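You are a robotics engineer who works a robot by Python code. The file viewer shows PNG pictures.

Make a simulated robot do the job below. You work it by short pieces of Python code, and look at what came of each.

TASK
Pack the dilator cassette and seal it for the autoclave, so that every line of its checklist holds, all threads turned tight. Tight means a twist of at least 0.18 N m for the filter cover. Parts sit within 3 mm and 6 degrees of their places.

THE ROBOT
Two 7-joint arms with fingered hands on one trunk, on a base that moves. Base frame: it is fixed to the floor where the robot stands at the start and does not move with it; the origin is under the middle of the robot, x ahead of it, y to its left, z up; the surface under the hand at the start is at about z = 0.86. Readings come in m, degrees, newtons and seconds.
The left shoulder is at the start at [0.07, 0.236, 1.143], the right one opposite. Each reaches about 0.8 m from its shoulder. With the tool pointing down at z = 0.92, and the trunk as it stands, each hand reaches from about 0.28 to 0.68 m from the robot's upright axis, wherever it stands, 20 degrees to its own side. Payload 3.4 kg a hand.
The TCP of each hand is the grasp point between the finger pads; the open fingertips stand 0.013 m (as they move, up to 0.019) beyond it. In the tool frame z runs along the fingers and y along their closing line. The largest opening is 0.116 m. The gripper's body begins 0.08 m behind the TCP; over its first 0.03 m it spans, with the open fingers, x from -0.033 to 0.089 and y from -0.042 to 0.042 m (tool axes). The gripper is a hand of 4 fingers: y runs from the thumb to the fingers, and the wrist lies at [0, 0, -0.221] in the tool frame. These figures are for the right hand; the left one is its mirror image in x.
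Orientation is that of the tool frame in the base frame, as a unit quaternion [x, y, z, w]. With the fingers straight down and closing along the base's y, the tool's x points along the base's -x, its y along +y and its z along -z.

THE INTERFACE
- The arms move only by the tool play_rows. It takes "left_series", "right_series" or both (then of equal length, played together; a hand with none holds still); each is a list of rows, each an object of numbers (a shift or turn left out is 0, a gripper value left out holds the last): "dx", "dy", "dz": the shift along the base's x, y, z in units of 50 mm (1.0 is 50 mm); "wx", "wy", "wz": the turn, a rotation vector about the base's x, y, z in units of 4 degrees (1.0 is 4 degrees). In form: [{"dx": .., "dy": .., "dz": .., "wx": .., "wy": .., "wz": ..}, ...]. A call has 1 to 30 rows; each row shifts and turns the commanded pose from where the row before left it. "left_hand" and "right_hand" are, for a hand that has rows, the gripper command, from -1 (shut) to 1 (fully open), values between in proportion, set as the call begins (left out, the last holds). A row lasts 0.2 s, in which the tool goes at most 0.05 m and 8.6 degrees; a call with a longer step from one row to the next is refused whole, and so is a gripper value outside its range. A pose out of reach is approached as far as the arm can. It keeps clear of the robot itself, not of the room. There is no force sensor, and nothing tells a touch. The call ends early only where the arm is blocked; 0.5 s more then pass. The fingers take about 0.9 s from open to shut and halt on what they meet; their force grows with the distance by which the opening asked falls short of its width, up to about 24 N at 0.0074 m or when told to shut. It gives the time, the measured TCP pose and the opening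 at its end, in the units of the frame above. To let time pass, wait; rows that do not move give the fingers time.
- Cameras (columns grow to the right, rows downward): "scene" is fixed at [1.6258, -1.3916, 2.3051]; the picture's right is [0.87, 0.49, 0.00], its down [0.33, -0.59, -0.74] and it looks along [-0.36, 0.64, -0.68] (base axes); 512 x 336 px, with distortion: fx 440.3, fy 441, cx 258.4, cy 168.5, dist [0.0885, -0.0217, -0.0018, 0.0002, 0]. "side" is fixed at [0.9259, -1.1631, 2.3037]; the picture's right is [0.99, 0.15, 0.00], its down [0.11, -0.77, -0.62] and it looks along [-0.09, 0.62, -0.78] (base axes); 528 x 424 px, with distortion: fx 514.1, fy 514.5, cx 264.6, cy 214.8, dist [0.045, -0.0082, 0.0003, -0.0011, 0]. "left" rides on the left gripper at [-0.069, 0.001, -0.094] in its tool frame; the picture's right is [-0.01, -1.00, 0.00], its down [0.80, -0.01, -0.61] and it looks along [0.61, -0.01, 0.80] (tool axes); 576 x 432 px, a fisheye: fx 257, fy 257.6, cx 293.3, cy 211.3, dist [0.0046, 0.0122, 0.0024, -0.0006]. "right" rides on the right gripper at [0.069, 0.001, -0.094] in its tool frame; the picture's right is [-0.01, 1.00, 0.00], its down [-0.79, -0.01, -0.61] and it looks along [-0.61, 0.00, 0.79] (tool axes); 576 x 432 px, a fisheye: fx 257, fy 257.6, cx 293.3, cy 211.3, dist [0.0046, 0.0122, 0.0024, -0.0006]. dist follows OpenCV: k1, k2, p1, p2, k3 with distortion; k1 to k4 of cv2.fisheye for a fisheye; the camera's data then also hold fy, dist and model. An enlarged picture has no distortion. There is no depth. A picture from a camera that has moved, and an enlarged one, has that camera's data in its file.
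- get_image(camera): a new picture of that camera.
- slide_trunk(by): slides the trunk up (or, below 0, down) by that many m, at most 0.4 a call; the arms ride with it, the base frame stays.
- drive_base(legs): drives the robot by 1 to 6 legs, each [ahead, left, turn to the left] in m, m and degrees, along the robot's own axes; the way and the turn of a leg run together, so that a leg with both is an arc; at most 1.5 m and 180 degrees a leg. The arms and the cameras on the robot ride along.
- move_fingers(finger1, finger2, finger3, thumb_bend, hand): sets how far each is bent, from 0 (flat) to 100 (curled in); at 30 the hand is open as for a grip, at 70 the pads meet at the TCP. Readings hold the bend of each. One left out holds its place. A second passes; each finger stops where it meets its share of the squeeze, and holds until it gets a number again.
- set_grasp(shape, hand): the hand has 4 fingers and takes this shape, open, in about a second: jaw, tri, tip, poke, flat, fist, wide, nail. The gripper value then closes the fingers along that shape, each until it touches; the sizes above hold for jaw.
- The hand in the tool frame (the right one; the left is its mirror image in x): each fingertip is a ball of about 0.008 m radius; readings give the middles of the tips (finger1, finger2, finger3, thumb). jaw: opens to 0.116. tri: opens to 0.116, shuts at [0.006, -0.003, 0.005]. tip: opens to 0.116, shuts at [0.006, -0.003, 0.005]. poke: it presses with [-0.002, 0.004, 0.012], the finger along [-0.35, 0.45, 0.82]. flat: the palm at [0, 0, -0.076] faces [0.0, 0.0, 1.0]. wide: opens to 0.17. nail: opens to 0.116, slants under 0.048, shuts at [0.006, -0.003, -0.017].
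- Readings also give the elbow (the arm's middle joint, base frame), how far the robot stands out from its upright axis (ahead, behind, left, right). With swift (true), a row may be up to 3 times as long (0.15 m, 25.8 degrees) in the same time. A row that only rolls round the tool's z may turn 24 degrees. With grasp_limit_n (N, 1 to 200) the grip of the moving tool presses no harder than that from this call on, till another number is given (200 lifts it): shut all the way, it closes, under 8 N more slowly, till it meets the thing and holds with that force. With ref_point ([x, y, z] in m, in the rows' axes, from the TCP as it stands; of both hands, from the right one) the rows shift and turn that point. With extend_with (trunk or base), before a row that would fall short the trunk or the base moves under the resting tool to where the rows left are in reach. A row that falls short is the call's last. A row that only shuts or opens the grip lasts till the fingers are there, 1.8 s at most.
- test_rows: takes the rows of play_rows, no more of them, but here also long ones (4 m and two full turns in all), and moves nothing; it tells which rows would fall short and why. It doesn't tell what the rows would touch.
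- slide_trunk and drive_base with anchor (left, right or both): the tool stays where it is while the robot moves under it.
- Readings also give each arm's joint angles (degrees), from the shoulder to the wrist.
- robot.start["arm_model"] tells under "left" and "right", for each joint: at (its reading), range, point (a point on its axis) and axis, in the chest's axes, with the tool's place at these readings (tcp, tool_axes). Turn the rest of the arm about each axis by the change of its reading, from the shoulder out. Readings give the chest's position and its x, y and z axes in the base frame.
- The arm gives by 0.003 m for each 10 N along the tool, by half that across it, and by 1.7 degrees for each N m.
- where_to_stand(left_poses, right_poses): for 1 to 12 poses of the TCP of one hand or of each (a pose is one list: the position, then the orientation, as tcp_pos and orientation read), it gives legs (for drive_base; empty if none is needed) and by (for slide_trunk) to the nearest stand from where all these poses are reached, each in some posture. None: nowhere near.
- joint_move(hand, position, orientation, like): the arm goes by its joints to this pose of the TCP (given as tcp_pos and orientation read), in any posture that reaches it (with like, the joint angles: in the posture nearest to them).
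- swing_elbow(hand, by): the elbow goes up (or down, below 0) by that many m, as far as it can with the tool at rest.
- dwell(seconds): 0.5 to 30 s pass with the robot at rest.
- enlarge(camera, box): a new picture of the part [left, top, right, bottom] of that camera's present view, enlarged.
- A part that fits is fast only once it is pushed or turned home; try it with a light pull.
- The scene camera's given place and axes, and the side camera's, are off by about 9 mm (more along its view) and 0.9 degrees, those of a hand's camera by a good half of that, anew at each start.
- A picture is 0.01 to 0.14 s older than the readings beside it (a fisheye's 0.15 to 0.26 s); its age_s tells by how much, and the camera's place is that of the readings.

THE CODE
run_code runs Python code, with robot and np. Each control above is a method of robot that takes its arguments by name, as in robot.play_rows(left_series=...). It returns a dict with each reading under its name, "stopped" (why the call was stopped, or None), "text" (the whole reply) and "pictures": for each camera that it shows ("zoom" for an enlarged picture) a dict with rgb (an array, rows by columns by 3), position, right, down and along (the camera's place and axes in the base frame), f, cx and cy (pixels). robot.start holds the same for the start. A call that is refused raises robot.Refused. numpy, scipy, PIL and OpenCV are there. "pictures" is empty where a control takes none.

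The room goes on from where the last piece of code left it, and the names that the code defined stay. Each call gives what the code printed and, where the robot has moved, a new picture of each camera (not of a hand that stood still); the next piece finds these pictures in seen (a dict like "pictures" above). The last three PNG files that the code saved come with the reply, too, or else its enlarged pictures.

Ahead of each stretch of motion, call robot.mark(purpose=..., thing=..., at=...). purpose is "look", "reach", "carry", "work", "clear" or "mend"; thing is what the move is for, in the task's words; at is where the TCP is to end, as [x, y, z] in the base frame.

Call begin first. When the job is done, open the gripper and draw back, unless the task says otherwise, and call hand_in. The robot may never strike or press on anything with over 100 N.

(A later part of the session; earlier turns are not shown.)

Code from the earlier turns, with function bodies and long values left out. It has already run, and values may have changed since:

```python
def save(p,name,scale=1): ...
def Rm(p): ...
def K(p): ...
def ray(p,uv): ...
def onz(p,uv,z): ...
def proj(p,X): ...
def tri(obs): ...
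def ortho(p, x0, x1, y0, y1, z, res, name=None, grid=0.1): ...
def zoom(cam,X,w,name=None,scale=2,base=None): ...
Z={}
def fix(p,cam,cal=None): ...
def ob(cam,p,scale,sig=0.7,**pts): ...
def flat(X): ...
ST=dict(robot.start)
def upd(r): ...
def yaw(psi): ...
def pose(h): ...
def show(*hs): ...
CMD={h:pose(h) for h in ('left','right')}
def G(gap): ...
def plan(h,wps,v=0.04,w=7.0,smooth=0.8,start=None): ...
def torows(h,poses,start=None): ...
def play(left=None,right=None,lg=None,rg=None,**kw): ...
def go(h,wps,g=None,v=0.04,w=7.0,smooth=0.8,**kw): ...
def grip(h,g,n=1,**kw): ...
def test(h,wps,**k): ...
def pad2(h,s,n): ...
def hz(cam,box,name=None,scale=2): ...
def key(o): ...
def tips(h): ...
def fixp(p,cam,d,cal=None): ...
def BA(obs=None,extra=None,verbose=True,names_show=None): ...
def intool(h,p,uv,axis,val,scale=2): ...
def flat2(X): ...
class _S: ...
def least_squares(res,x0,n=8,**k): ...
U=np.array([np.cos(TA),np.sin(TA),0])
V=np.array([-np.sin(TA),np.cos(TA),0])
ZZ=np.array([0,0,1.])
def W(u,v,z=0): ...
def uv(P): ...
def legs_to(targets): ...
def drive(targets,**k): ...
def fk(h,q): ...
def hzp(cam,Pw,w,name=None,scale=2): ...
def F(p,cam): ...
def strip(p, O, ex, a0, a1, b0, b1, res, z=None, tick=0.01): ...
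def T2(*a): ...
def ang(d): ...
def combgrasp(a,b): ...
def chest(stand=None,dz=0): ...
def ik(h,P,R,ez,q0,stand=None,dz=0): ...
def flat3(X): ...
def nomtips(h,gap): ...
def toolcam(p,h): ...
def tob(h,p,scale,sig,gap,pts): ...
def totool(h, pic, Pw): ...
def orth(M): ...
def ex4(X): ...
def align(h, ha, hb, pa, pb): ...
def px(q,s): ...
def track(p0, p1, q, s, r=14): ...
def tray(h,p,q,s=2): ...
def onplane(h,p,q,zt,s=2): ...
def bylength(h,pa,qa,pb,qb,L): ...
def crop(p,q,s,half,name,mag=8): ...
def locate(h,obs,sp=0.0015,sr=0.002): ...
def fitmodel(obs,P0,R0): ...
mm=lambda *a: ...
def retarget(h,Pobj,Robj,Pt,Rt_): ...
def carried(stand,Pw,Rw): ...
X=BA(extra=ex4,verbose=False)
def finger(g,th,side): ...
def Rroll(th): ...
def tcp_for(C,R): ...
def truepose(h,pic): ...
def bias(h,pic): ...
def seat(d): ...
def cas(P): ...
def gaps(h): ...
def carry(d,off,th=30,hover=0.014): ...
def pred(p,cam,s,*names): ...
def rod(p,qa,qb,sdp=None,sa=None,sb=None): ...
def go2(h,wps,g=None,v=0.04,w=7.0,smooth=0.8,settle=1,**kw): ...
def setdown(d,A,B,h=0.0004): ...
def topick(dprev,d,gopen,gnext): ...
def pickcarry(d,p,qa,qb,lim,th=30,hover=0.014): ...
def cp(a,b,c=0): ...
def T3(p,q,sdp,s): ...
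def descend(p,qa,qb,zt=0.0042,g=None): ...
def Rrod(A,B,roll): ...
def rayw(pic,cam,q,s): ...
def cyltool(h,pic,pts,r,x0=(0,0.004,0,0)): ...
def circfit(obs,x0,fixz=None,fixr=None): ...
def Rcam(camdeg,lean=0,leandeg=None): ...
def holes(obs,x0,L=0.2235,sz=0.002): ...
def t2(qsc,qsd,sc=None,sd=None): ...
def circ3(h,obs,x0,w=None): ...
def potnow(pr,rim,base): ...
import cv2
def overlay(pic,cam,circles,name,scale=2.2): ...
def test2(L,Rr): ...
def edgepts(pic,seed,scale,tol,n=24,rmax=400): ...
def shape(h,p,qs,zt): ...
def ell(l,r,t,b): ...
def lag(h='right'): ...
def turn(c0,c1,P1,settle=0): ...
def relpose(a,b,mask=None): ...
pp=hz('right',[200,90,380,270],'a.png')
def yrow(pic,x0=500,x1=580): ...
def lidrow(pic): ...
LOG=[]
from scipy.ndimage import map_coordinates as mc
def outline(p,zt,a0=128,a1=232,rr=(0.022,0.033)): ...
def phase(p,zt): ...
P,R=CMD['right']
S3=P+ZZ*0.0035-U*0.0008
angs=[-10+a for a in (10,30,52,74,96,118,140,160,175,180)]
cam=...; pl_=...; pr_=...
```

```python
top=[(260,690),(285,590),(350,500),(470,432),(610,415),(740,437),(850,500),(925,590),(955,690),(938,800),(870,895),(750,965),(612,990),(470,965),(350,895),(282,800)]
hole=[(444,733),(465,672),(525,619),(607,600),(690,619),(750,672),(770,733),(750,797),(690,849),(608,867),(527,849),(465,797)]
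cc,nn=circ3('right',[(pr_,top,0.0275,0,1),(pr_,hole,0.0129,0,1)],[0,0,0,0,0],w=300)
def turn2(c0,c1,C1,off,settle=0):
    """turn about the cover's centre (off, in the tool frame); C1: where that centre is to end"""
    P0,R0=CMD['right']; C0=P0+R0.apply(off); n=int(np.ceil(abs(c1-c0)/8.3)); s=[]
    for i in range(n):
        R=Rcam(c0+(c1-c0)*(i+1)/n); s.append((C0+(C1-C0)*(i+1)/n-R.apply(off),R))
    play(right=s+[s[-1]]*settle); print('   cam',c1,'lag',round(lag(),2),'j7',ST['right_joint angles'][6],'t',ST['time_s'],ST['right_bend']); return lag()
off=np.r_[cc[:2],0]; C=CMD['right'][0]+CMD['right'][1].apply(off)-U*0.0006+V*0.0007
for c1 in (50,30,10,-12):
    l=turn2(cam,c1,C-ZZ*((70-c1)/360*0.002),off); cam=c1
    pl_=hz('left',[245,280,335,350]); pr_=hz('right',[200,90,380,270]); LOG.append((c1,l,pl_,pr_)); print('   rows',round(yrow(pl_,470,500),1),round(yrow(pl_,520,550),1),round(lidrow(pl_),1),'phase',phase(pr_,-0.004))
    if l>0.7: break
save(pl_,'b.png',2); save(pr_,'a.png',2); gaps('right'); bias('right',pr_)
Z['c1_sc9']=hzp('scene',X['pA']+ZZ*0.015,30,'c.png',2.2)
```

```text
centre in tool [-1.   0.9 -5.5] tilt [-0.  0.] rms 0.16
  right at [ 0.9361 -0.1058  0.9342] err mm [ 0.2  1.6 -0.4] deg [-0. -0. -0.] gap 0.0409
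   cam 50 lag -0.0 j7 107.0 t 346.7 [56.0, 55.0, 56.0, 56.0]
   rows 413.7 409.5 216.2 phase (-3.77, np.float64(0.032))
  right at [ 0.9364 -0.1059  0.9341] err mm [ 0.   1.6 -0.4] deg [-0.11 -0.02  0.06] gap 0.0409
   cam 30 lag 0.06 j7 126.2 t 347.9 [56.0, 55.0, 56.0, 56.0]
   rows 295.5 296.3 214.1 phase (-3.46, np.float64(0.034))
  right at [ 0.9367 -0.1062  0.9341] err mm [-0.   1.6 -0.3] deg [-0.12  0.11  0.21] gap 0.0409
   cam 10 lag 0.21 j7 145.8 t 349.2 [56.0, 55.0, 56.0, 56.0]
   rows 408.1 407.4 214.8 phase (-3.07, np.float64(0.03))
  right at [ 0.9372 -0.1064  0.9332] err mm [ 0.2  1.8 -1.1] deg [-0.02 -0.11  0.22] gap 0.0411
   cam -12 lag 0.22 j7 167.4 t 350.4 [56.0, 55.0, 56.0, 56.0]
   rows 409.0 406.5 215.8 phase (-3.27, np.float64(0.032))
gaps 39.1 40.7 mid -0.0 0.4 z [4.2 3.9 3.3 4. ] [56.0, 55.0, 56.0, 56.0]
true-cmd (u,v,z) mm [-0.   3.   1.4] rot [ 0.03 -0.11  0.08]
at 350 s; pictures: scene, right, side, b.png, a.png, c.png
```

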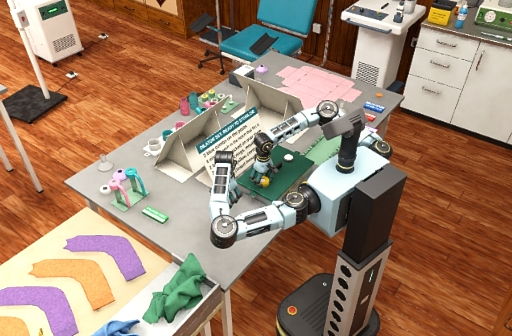

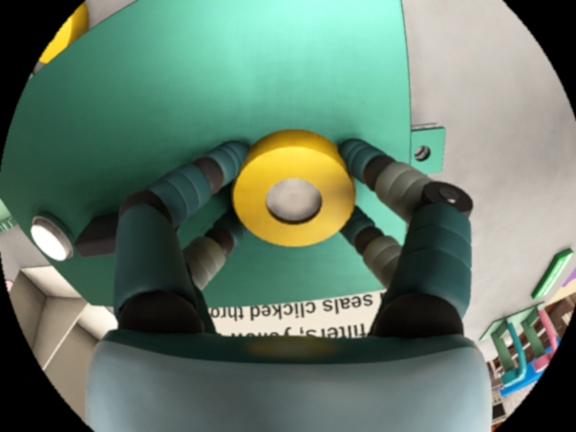

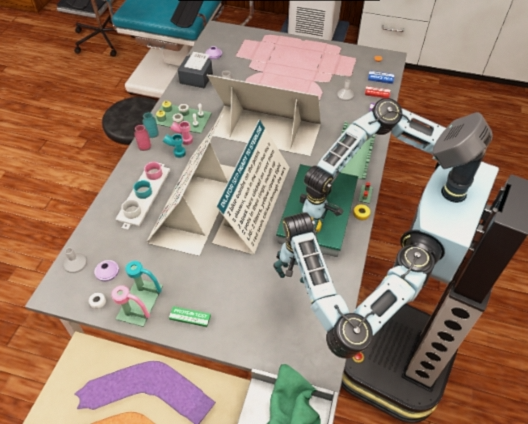

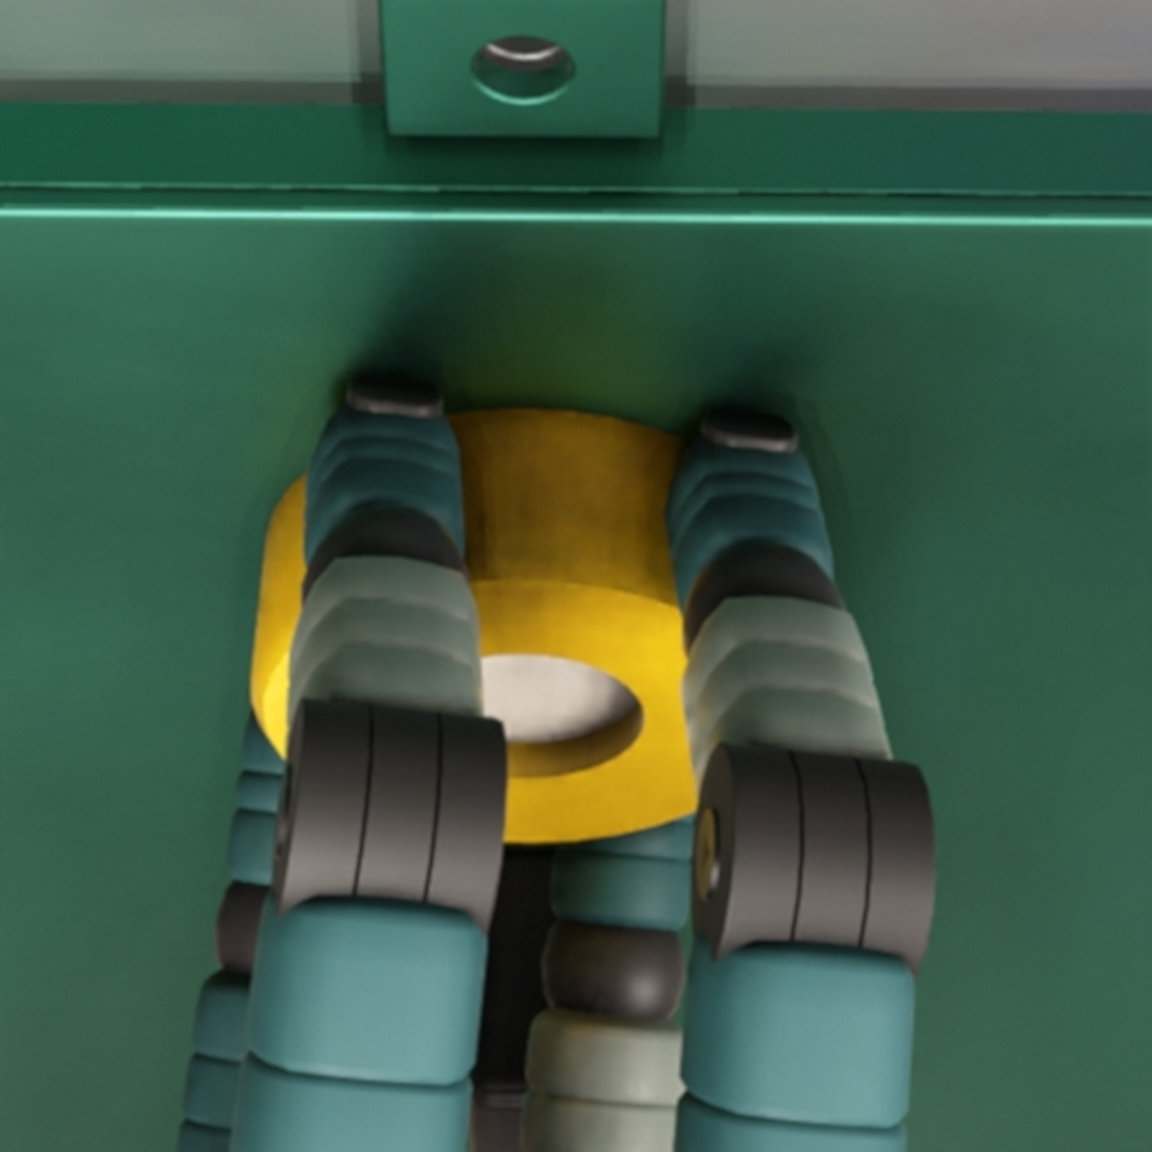

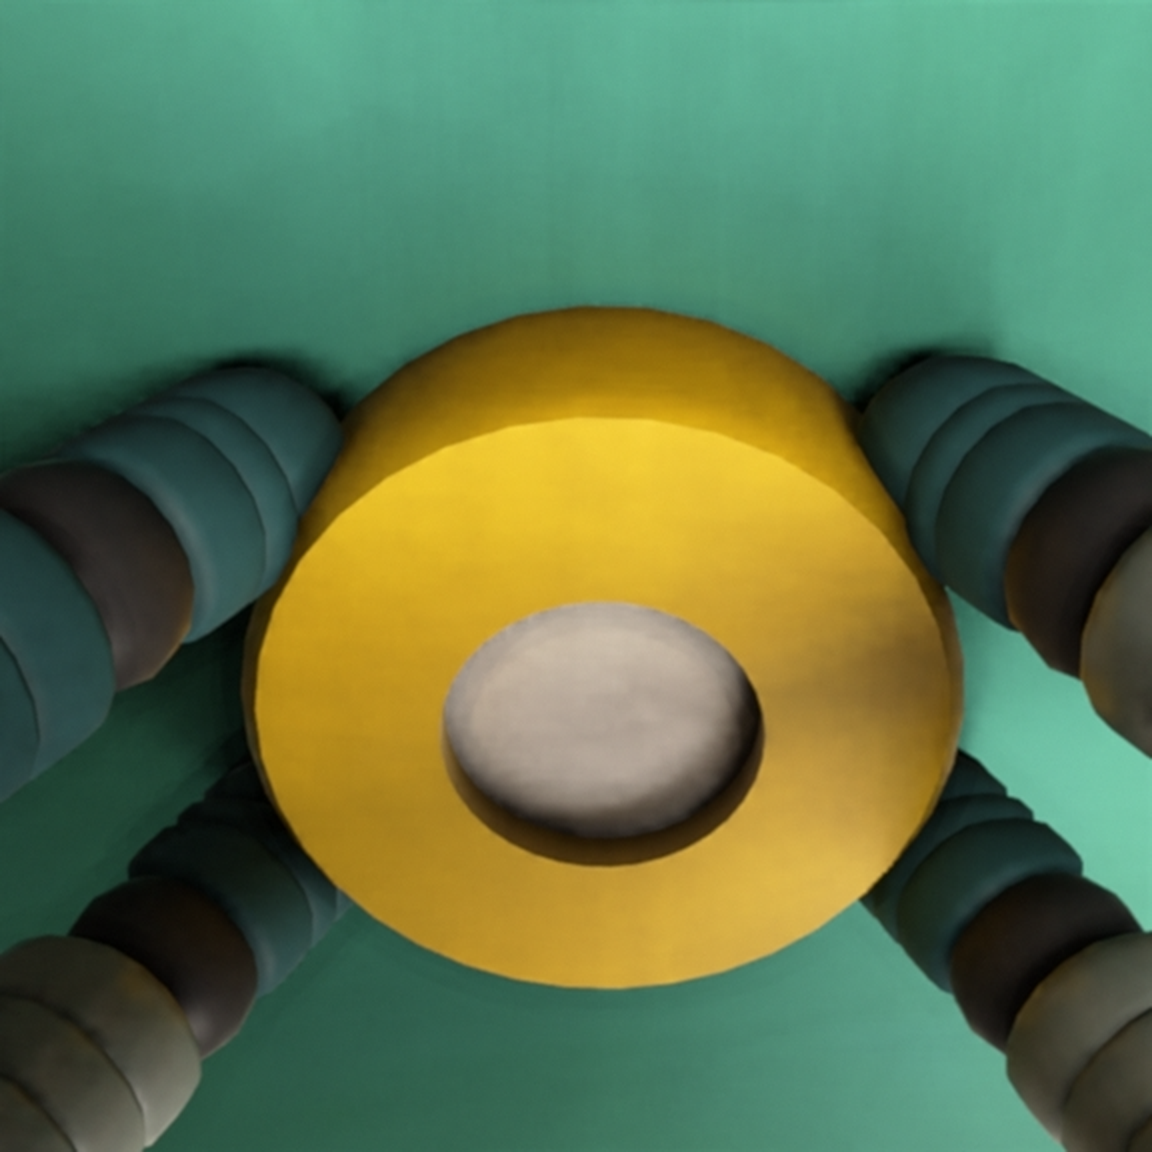

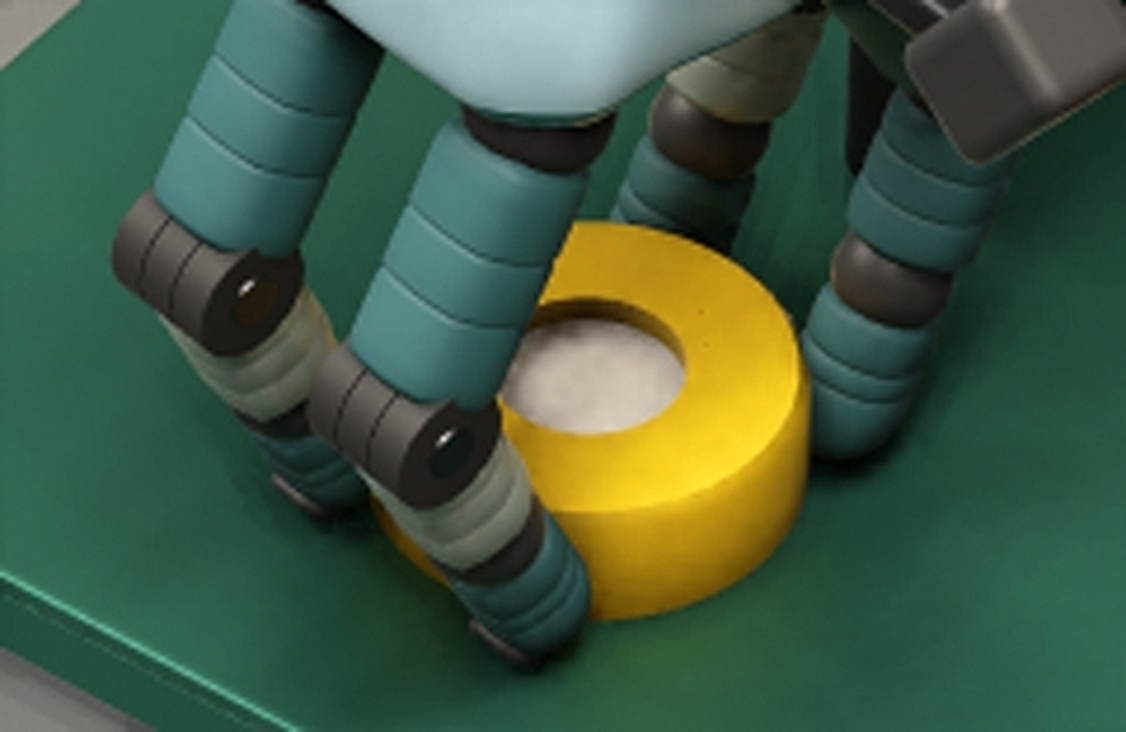

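```python
a=hzp('side',X['pB']+ZZ*0.01,28,'a.png',2.2)
b=hzp('scene',W(0.97,0.13,0.92),100,'b.png',2.2)
c=hz('right',[200,90,380,270]); print(phase(c,-0.004),lag())
for e in LOG[-9:]:
    im=e[3]['rgb'].astype(float); 
    def tiprow(x0,x1):
        s=im[160:200,x0:x1].mean(1); g=s[:,1]; d=np.diff(g); return 2*(160+np.argmax(np.abs(np.diff(s[:,2]-s[:,1]*0.8))))
    print(e[0],round(e[1],2))
from PIL import Image
Image.fromarray(np.vstack([np.hstack([e[3]['rgb'][160:240,80:200],e[3]['rgb'][160:240,410:530],e[3]['rgb'][360:440,60:180],e[3]['rgb'][360:440,430:550]]) for e in LOG[-9:]])).resize((960,1440)).save('c.png')
```

```text
(-3.29, np.float64(0.033)) 0.2157074421995839
150 0.1
130 -0.1
110 0.14
90 0.01
70 -0.1
50 -0.0
30 0.06
10 0.21
-12 0.22
at 350 s; pictures: a.png, b.png, c.png
```

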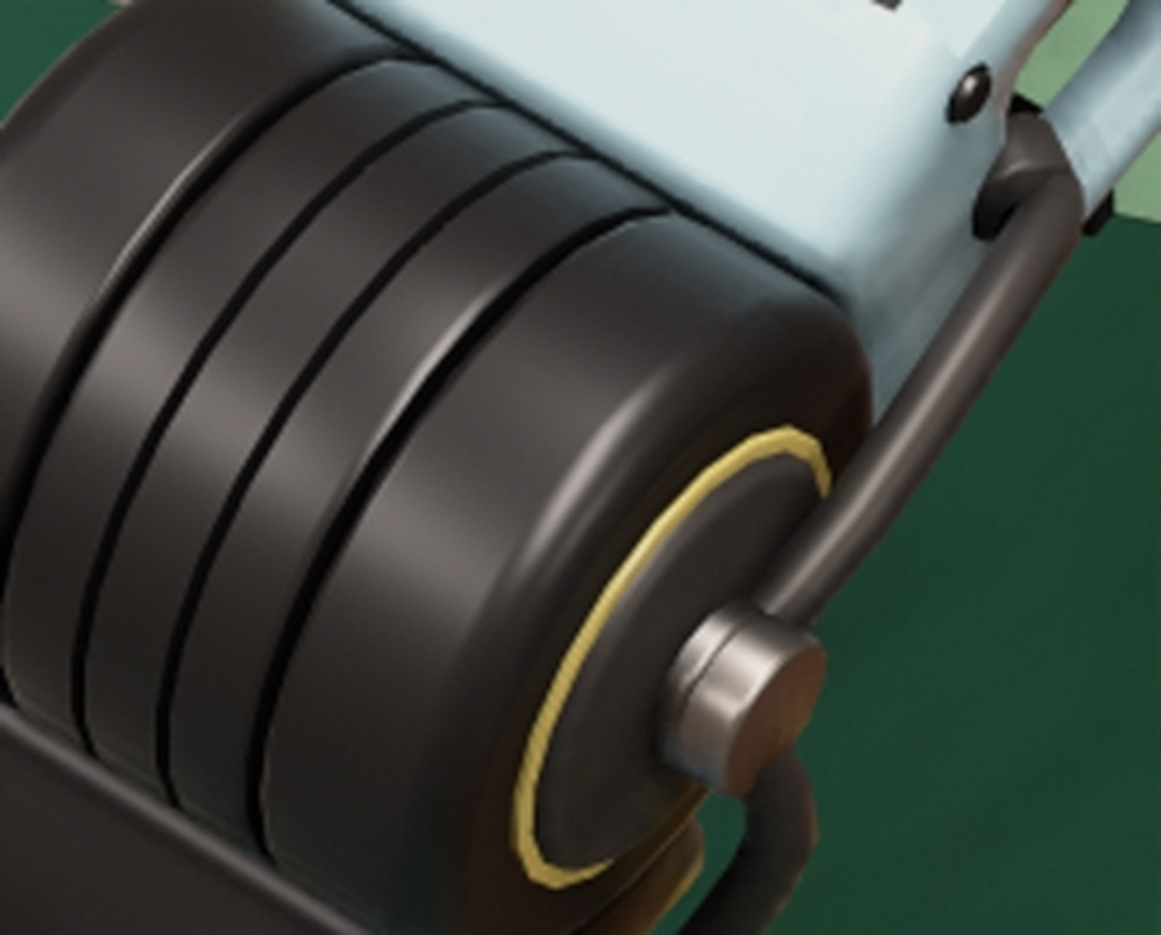

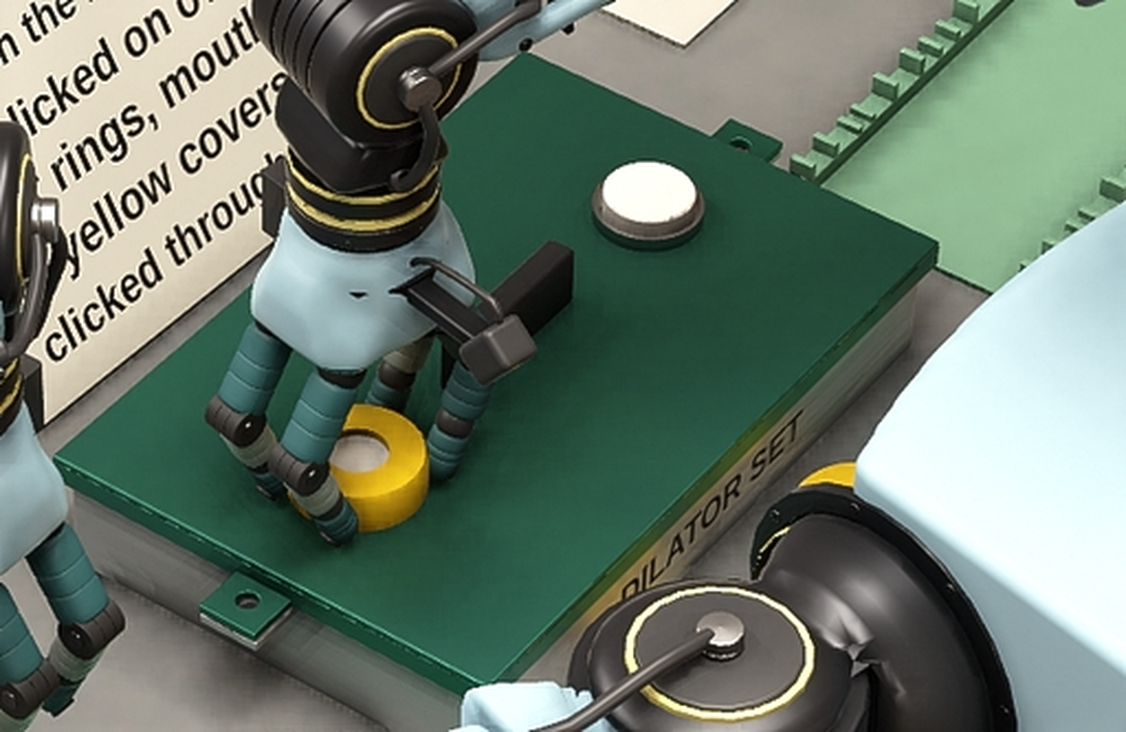

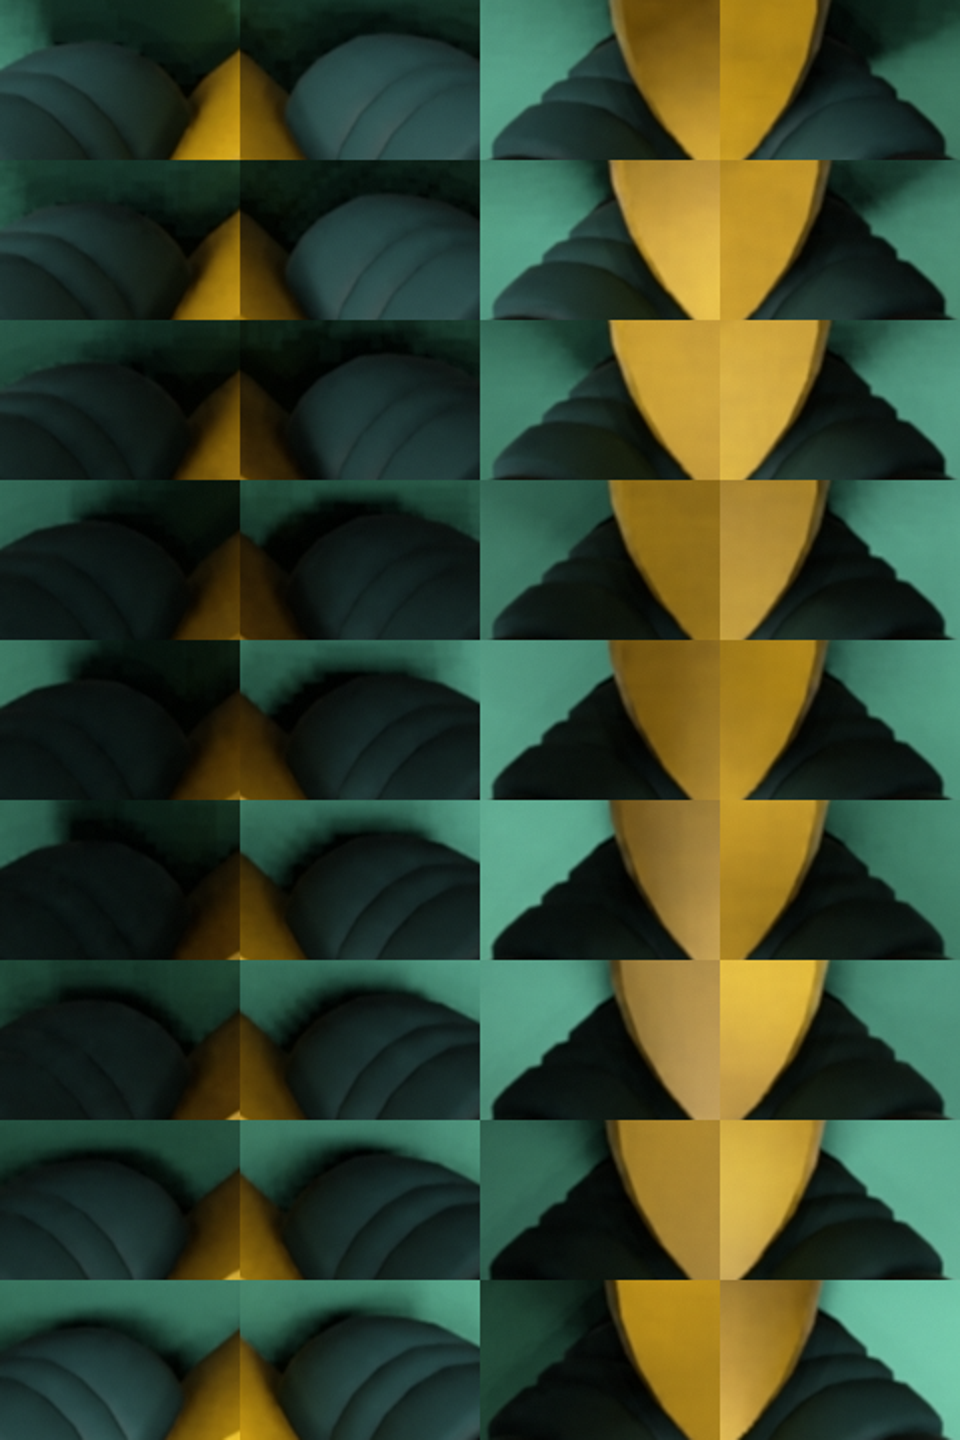

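```python
P,R=CMD['right']; S4=C.copy(); S4[2]=P[2]+0.0028
play(right=[(P+ZZ*0.0015,R),(S4,R)],rg=G(0.054))
angs=[-12+a for a in (10,30,52,74,96,118,140,162,177,182)]
play(right=[(S4,Rcam(a)) for a in angs]); print('lag',lag())
grip('right',-1,n=2,grasp_limit_n=10); gaps('right'); cam=170
pr0=hz('right',[200,90,380,270],'a.png'); print(phase(pr0,-0.003))
def holefit(p,zt=None):
    """cover centre in the tool frame from the yellow outline (far half) and the hole's near edge"""
    im=p['rgb'].astype(float); s=cv2.GaussianBlur((im[:,:,0]-im[:,:,2])/(im.sum(2)+30),(0,0),0.6); b=fix(toolcam(p,'right'),'right'); O=[];H=[]
    for a in np.radians(np.arange(135,226,10)):
        r=np.arange(0.02,0.035,0.00005); q=proj(b,np.c_[r*np.cos(a),r*np.sin(a),np.full(len(r),-0.003)]); w=mc(s,[q[:,1],q[:,0]],order=1); i=np.argmax(w<0.2); O.append((q[i]+.5)*2-.5)
    for a in np.radians(np.arange(-70,71,10)):
        r=np.arange(0.019,0.006,-0.00005); q=proj(b,np.c_[r*np.cos(a),r*np.sin(a),np.full(len(r),-0.003)]); w=mc(s,[q[:,1],q[:,0]],order=1); i=np.argmax(w<0.27); H.append((q[i]+.5)*2-.5)
    return circ3('right',[(p,O,0.0275,0,1),(p,H,0.0129,0,1)],[0,0,-0.003,0,0],w=300)[0]
holefit(pr_); c4=holefit(pr0)
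```

```text
right at [ 0.9342 -0.1059  0.9344] err mm [-1.6  2.8 -2.7] deg [ 0.09 -0.13 -0.12] gap 0.0551
  right at [ 0.9344 -0.1075  0.9363] err mm [-1.4  1.2 -0.8] deg [0.05 0.34 0.08] gap 0.0543
lag 0.08114111848613653
  right at [ 0.9339 -0.1074  0.9359] err mm [-1.9  1.3 -1.2] deg [ 0.04  0.23 -0.26] gap 0.0422
gaps 41.6 41.2 mid 1.3 0.5 z [3.8 4.1 4.5 4.1] [55.0, 56.0, 56.0, 55.0]
(-1.41, np.float64(0.043))
centre in tool [-1.   0.4 -5.2] tilt [-0. -0.] rms 0.06
centre in tool [ 0.2  0.7 -3.4] tilt [-0. -0.] rms 0.1
at 355 s; pictures: scene, right, side, a.png
```

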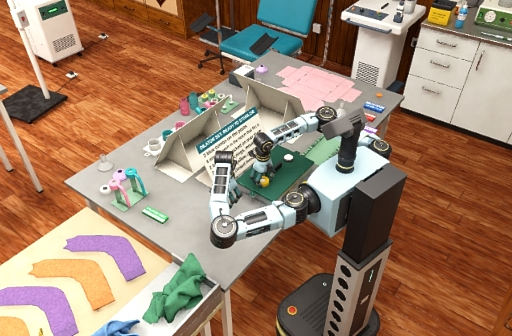

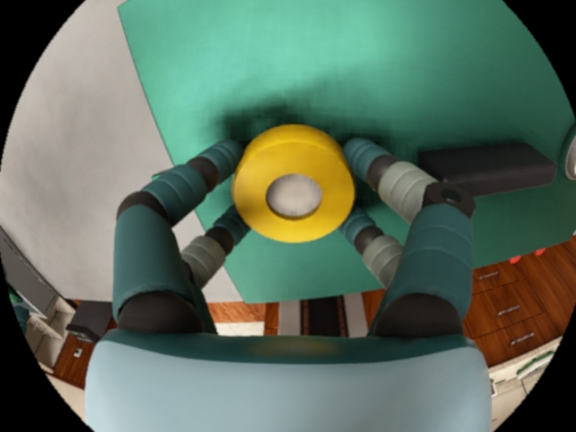

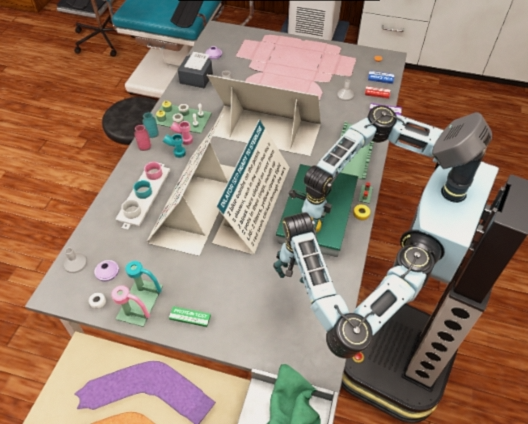

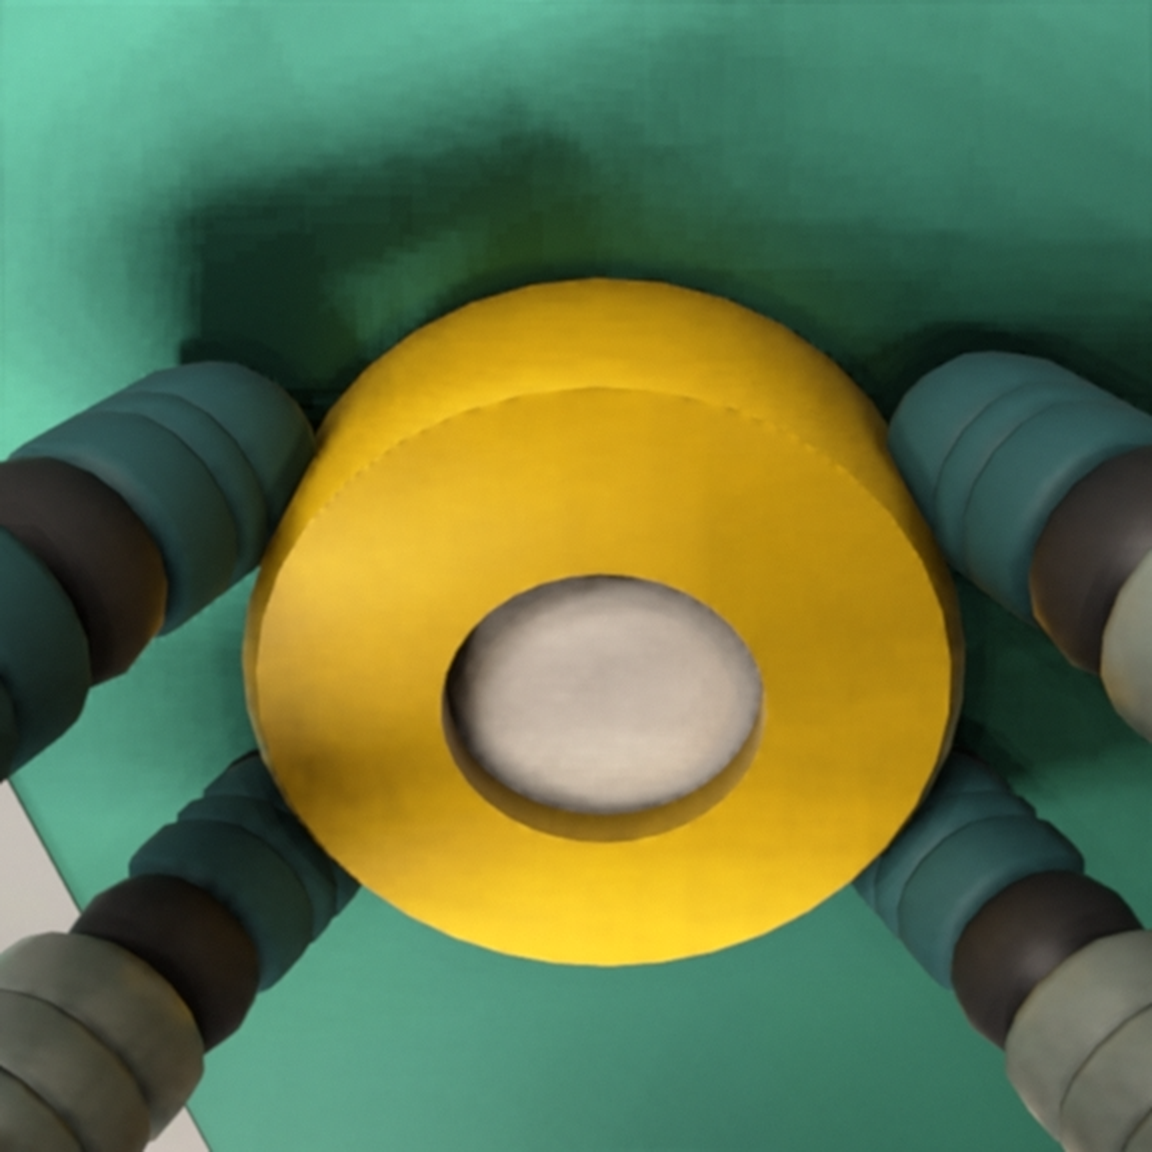

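```python
off=np.r_[c4[:2],0]; C=CMD['right'][0]+CMD['right'][1].apply(off)+V*0.0003; ph0=phase(pr0,-0.003)[0]
def wrap(d): return (d+5)%10-5
for c1 in (154,138,122,106,90,74):
    l=turn2(cam,c1,C-ZZ*(0.002+(170-c1)/360*0.002),off); cam=c1
    pl_=hz('left',[245,280,335,350]); pr_=hz('right',[200,90,380,270]); LOG.append((c1,l,pl_,pr_)); ph=phase(pr_,-0.003)
    print('   rows',round(yrow(pl_,470,500),1),round(yrow(pl_,520,550),1),round(lidrow(pl_),1),'phase',ph)
    if l>0.55 or abs(wrap(ph[0]-ph0))>1.8: break
save(pl_,'b.png',2); save(pr_,'a.png',2); gaps('right'); bias('right',pr_)
b=hzp('scene',W(0.97,0.13,0.92),100,'c.png',2.2)
```

```text
right at [ 0.9347 -0.1076  0.9346] err mm [-0.9  0.8 -0.4] deg [-0.11  0.03 -0.14] gap 0.0422
   cam 154 lag -0.14 j7 3.9 t 356.2 [55.0, 56.0, 56.0, 55.0]
   rows 296.5 295.7 220.6 phase (-1.09, np.float64(0.04))
  right at [ 0.9344 -0.1077  0.9345] err mm [-1.1  0.6 -0.4] deg [0.05 0.1  0.15] gap 0.0421
   cam 138 lag 0.15 j7 19.5 t 357.0 [55.0, 56.0, 56.0, 55.0]
   rows 408.8 579.3 218.2 phase (-1.23, np.float64(0.038))
  right at [ 0.9342 -0.1076  0.9343] err mm [-1.1  0.5 -0.5] deg [-0.06 -0.1   0.14] gap 0.0421
   cam 122 lag 0.14 j7 35.0 t 358.0 [55.0, 56.0, 56.0, 55.0]
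   rows 407.9 405.6 218.2 phase (-2.13, np.float64(0.039))
  right at [ 0.9353 -0.1073  0.9339] err mm [ 0.1  0.7 -0.8] deg [-0.25  0.06  0.81] gap 0.0414
   cam 106 lag 0.81 j7 50.3 t 358.9 [56.0, 56.0, 56.0, 56.0]
   rows 409.4 407.5 220.5 phase (1.41, np.float64(0.037))
gaps 39.4 41.2 mid 0.4 0.5 z [3.5 4.1 4.5 4.4] [56.0, 56.0, 56.0, 56.0]
true-cmd (u,v,z) mm [-1.3  1.7  0.5] rot [-0.21  0.09  0.72]
at 359 s; pictures: scene, right, side, b.png, a.png, c.png
```

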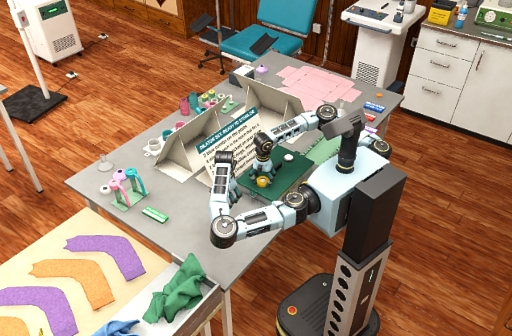

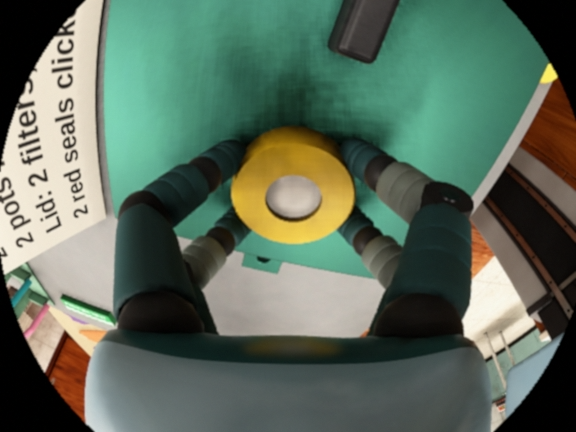

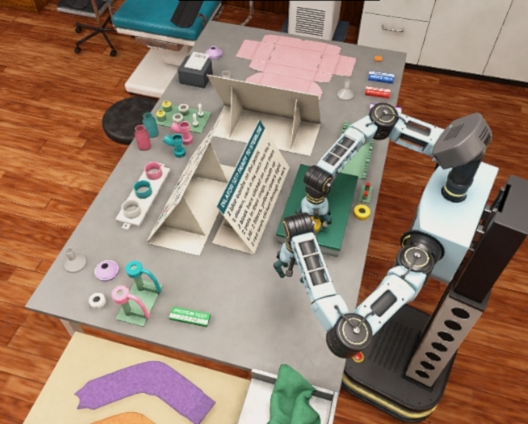

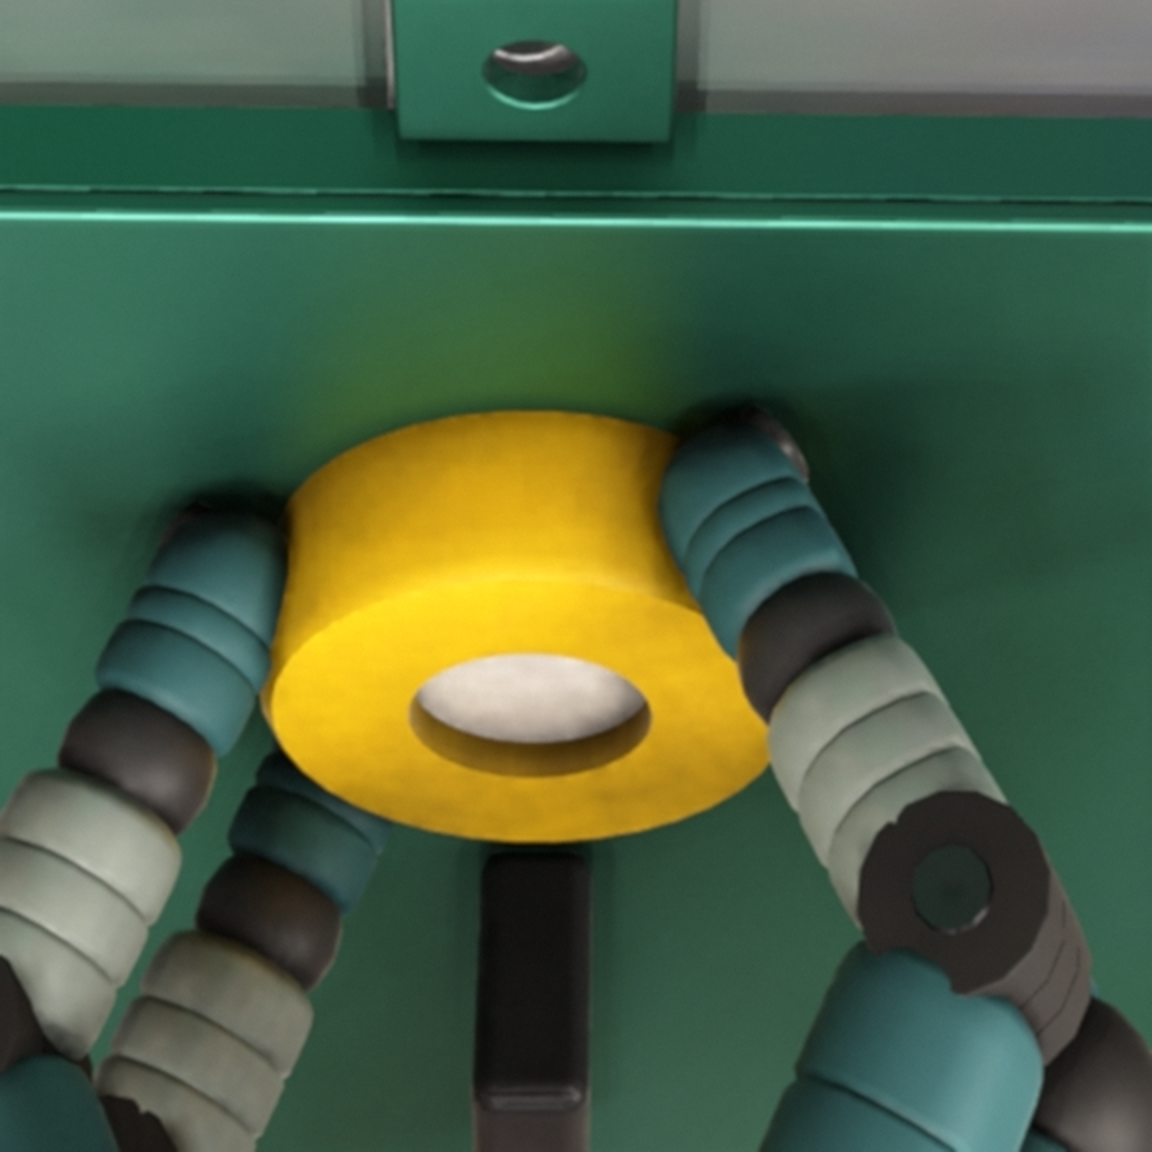

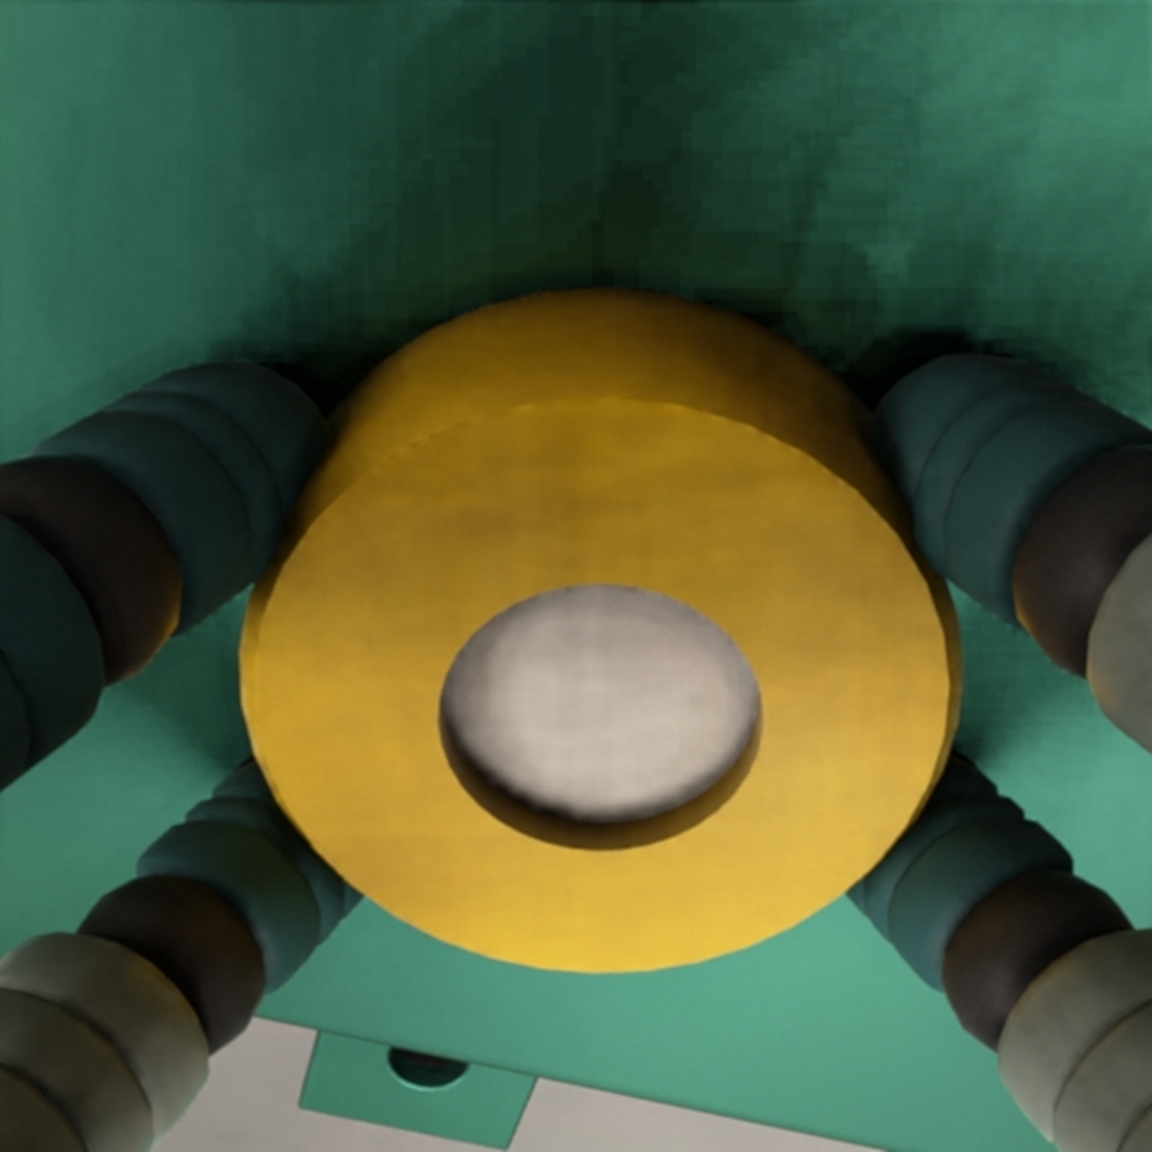

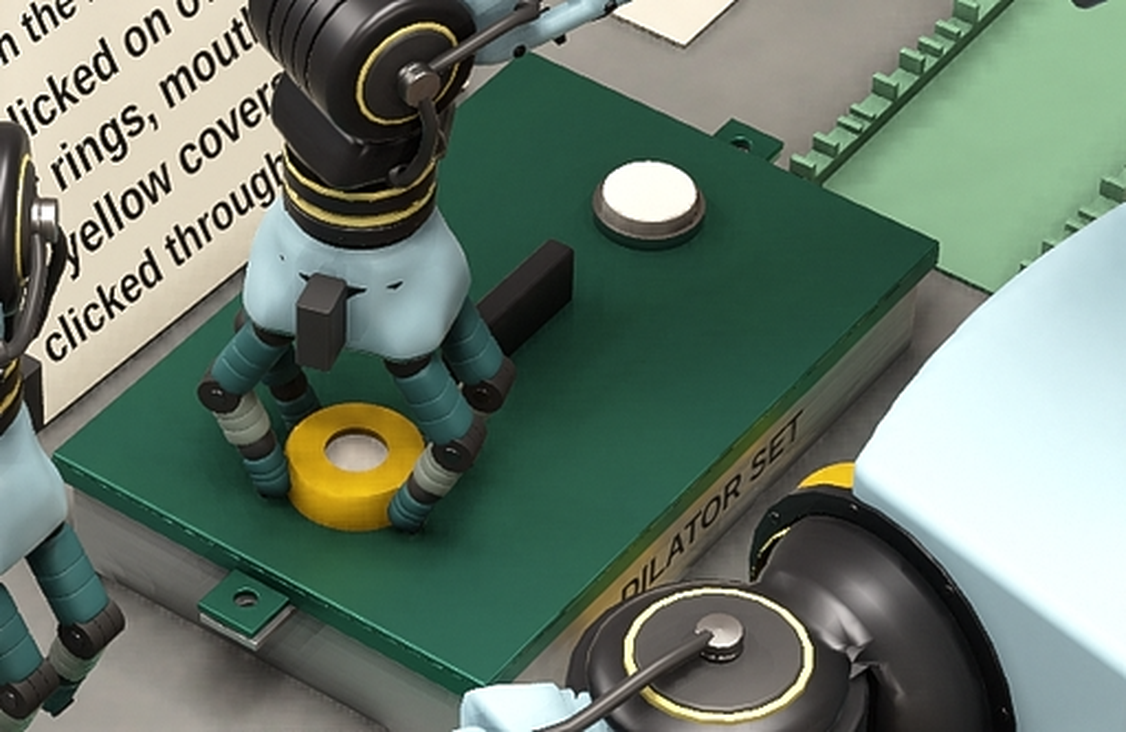

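```python
P,R=CMD['right']
robot.mark(purpose='clear',thing='yellow cover',at=list(P+ZZ*0.04))
play(right=[(P+ZZ*0.0015,R),(P+ZZ*0.003,R)],rg=G(0.057)); print('lag after release',lag())
gp=X['y2']-U*0.0002-V*0.0017; gp[2]=0.8767
wps=[(P+ZZ*0.038,Rcam(112),0.02),(gp+ZZ*0.098,Rcam(176)),(gp+ZZ*0.028,Rcam(180),0.025),(gp,None,0.01)]
test('right',wps,w=8)
robot.mark(purpose='reach',thing='yellow cover',at=list(gp))
go2('right',wps,w=8,settle=2); gaps('right')
Z['y2_r']=hz('right',[200,90,380,270],'a.png'); bias('right',Z['y2_r'])
Z['cA_l']=hz('left',[245,262,335,345],'b.png')
Z['fB_sd']=hzp('side',X['pB']+ZZ*0.01,28,'c.png',2.2)
```

```text
right at [ 0.9346 -0.106   0.9376] err mm [-0.6  2.  -0.1] deg [-0.08 -0.09 -0.01] gap 0.0565
lag after release -0.011452174111469872
every row is in reach
right fingertips at the last pose, as now bent (base frame): [[1.089, 0.063, 0.871], [1.127, 0.057, 0.871], [1.117, -0.014, 0.871], [1.079, -0.01, 0.871]]
  right at [1.103  0.0243 0.8746] err mm [-1.   1.9 -2.1] deg [-0.12 -0.11 -0.11] gap 0.0566
gaps 57.8 58.3 mid 0.3 -0.1 z [4.3 3.4 3.2 4.2] [50.0, 50.0, 50.0, 49.0]
true-cmd (u,v,z) mm [-1.5  2.4 -1.3] rot [ 0.08 -0.2  -0.13]
at 364 s; pictures: scene, right, side, a.png, b.png, c.png
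```

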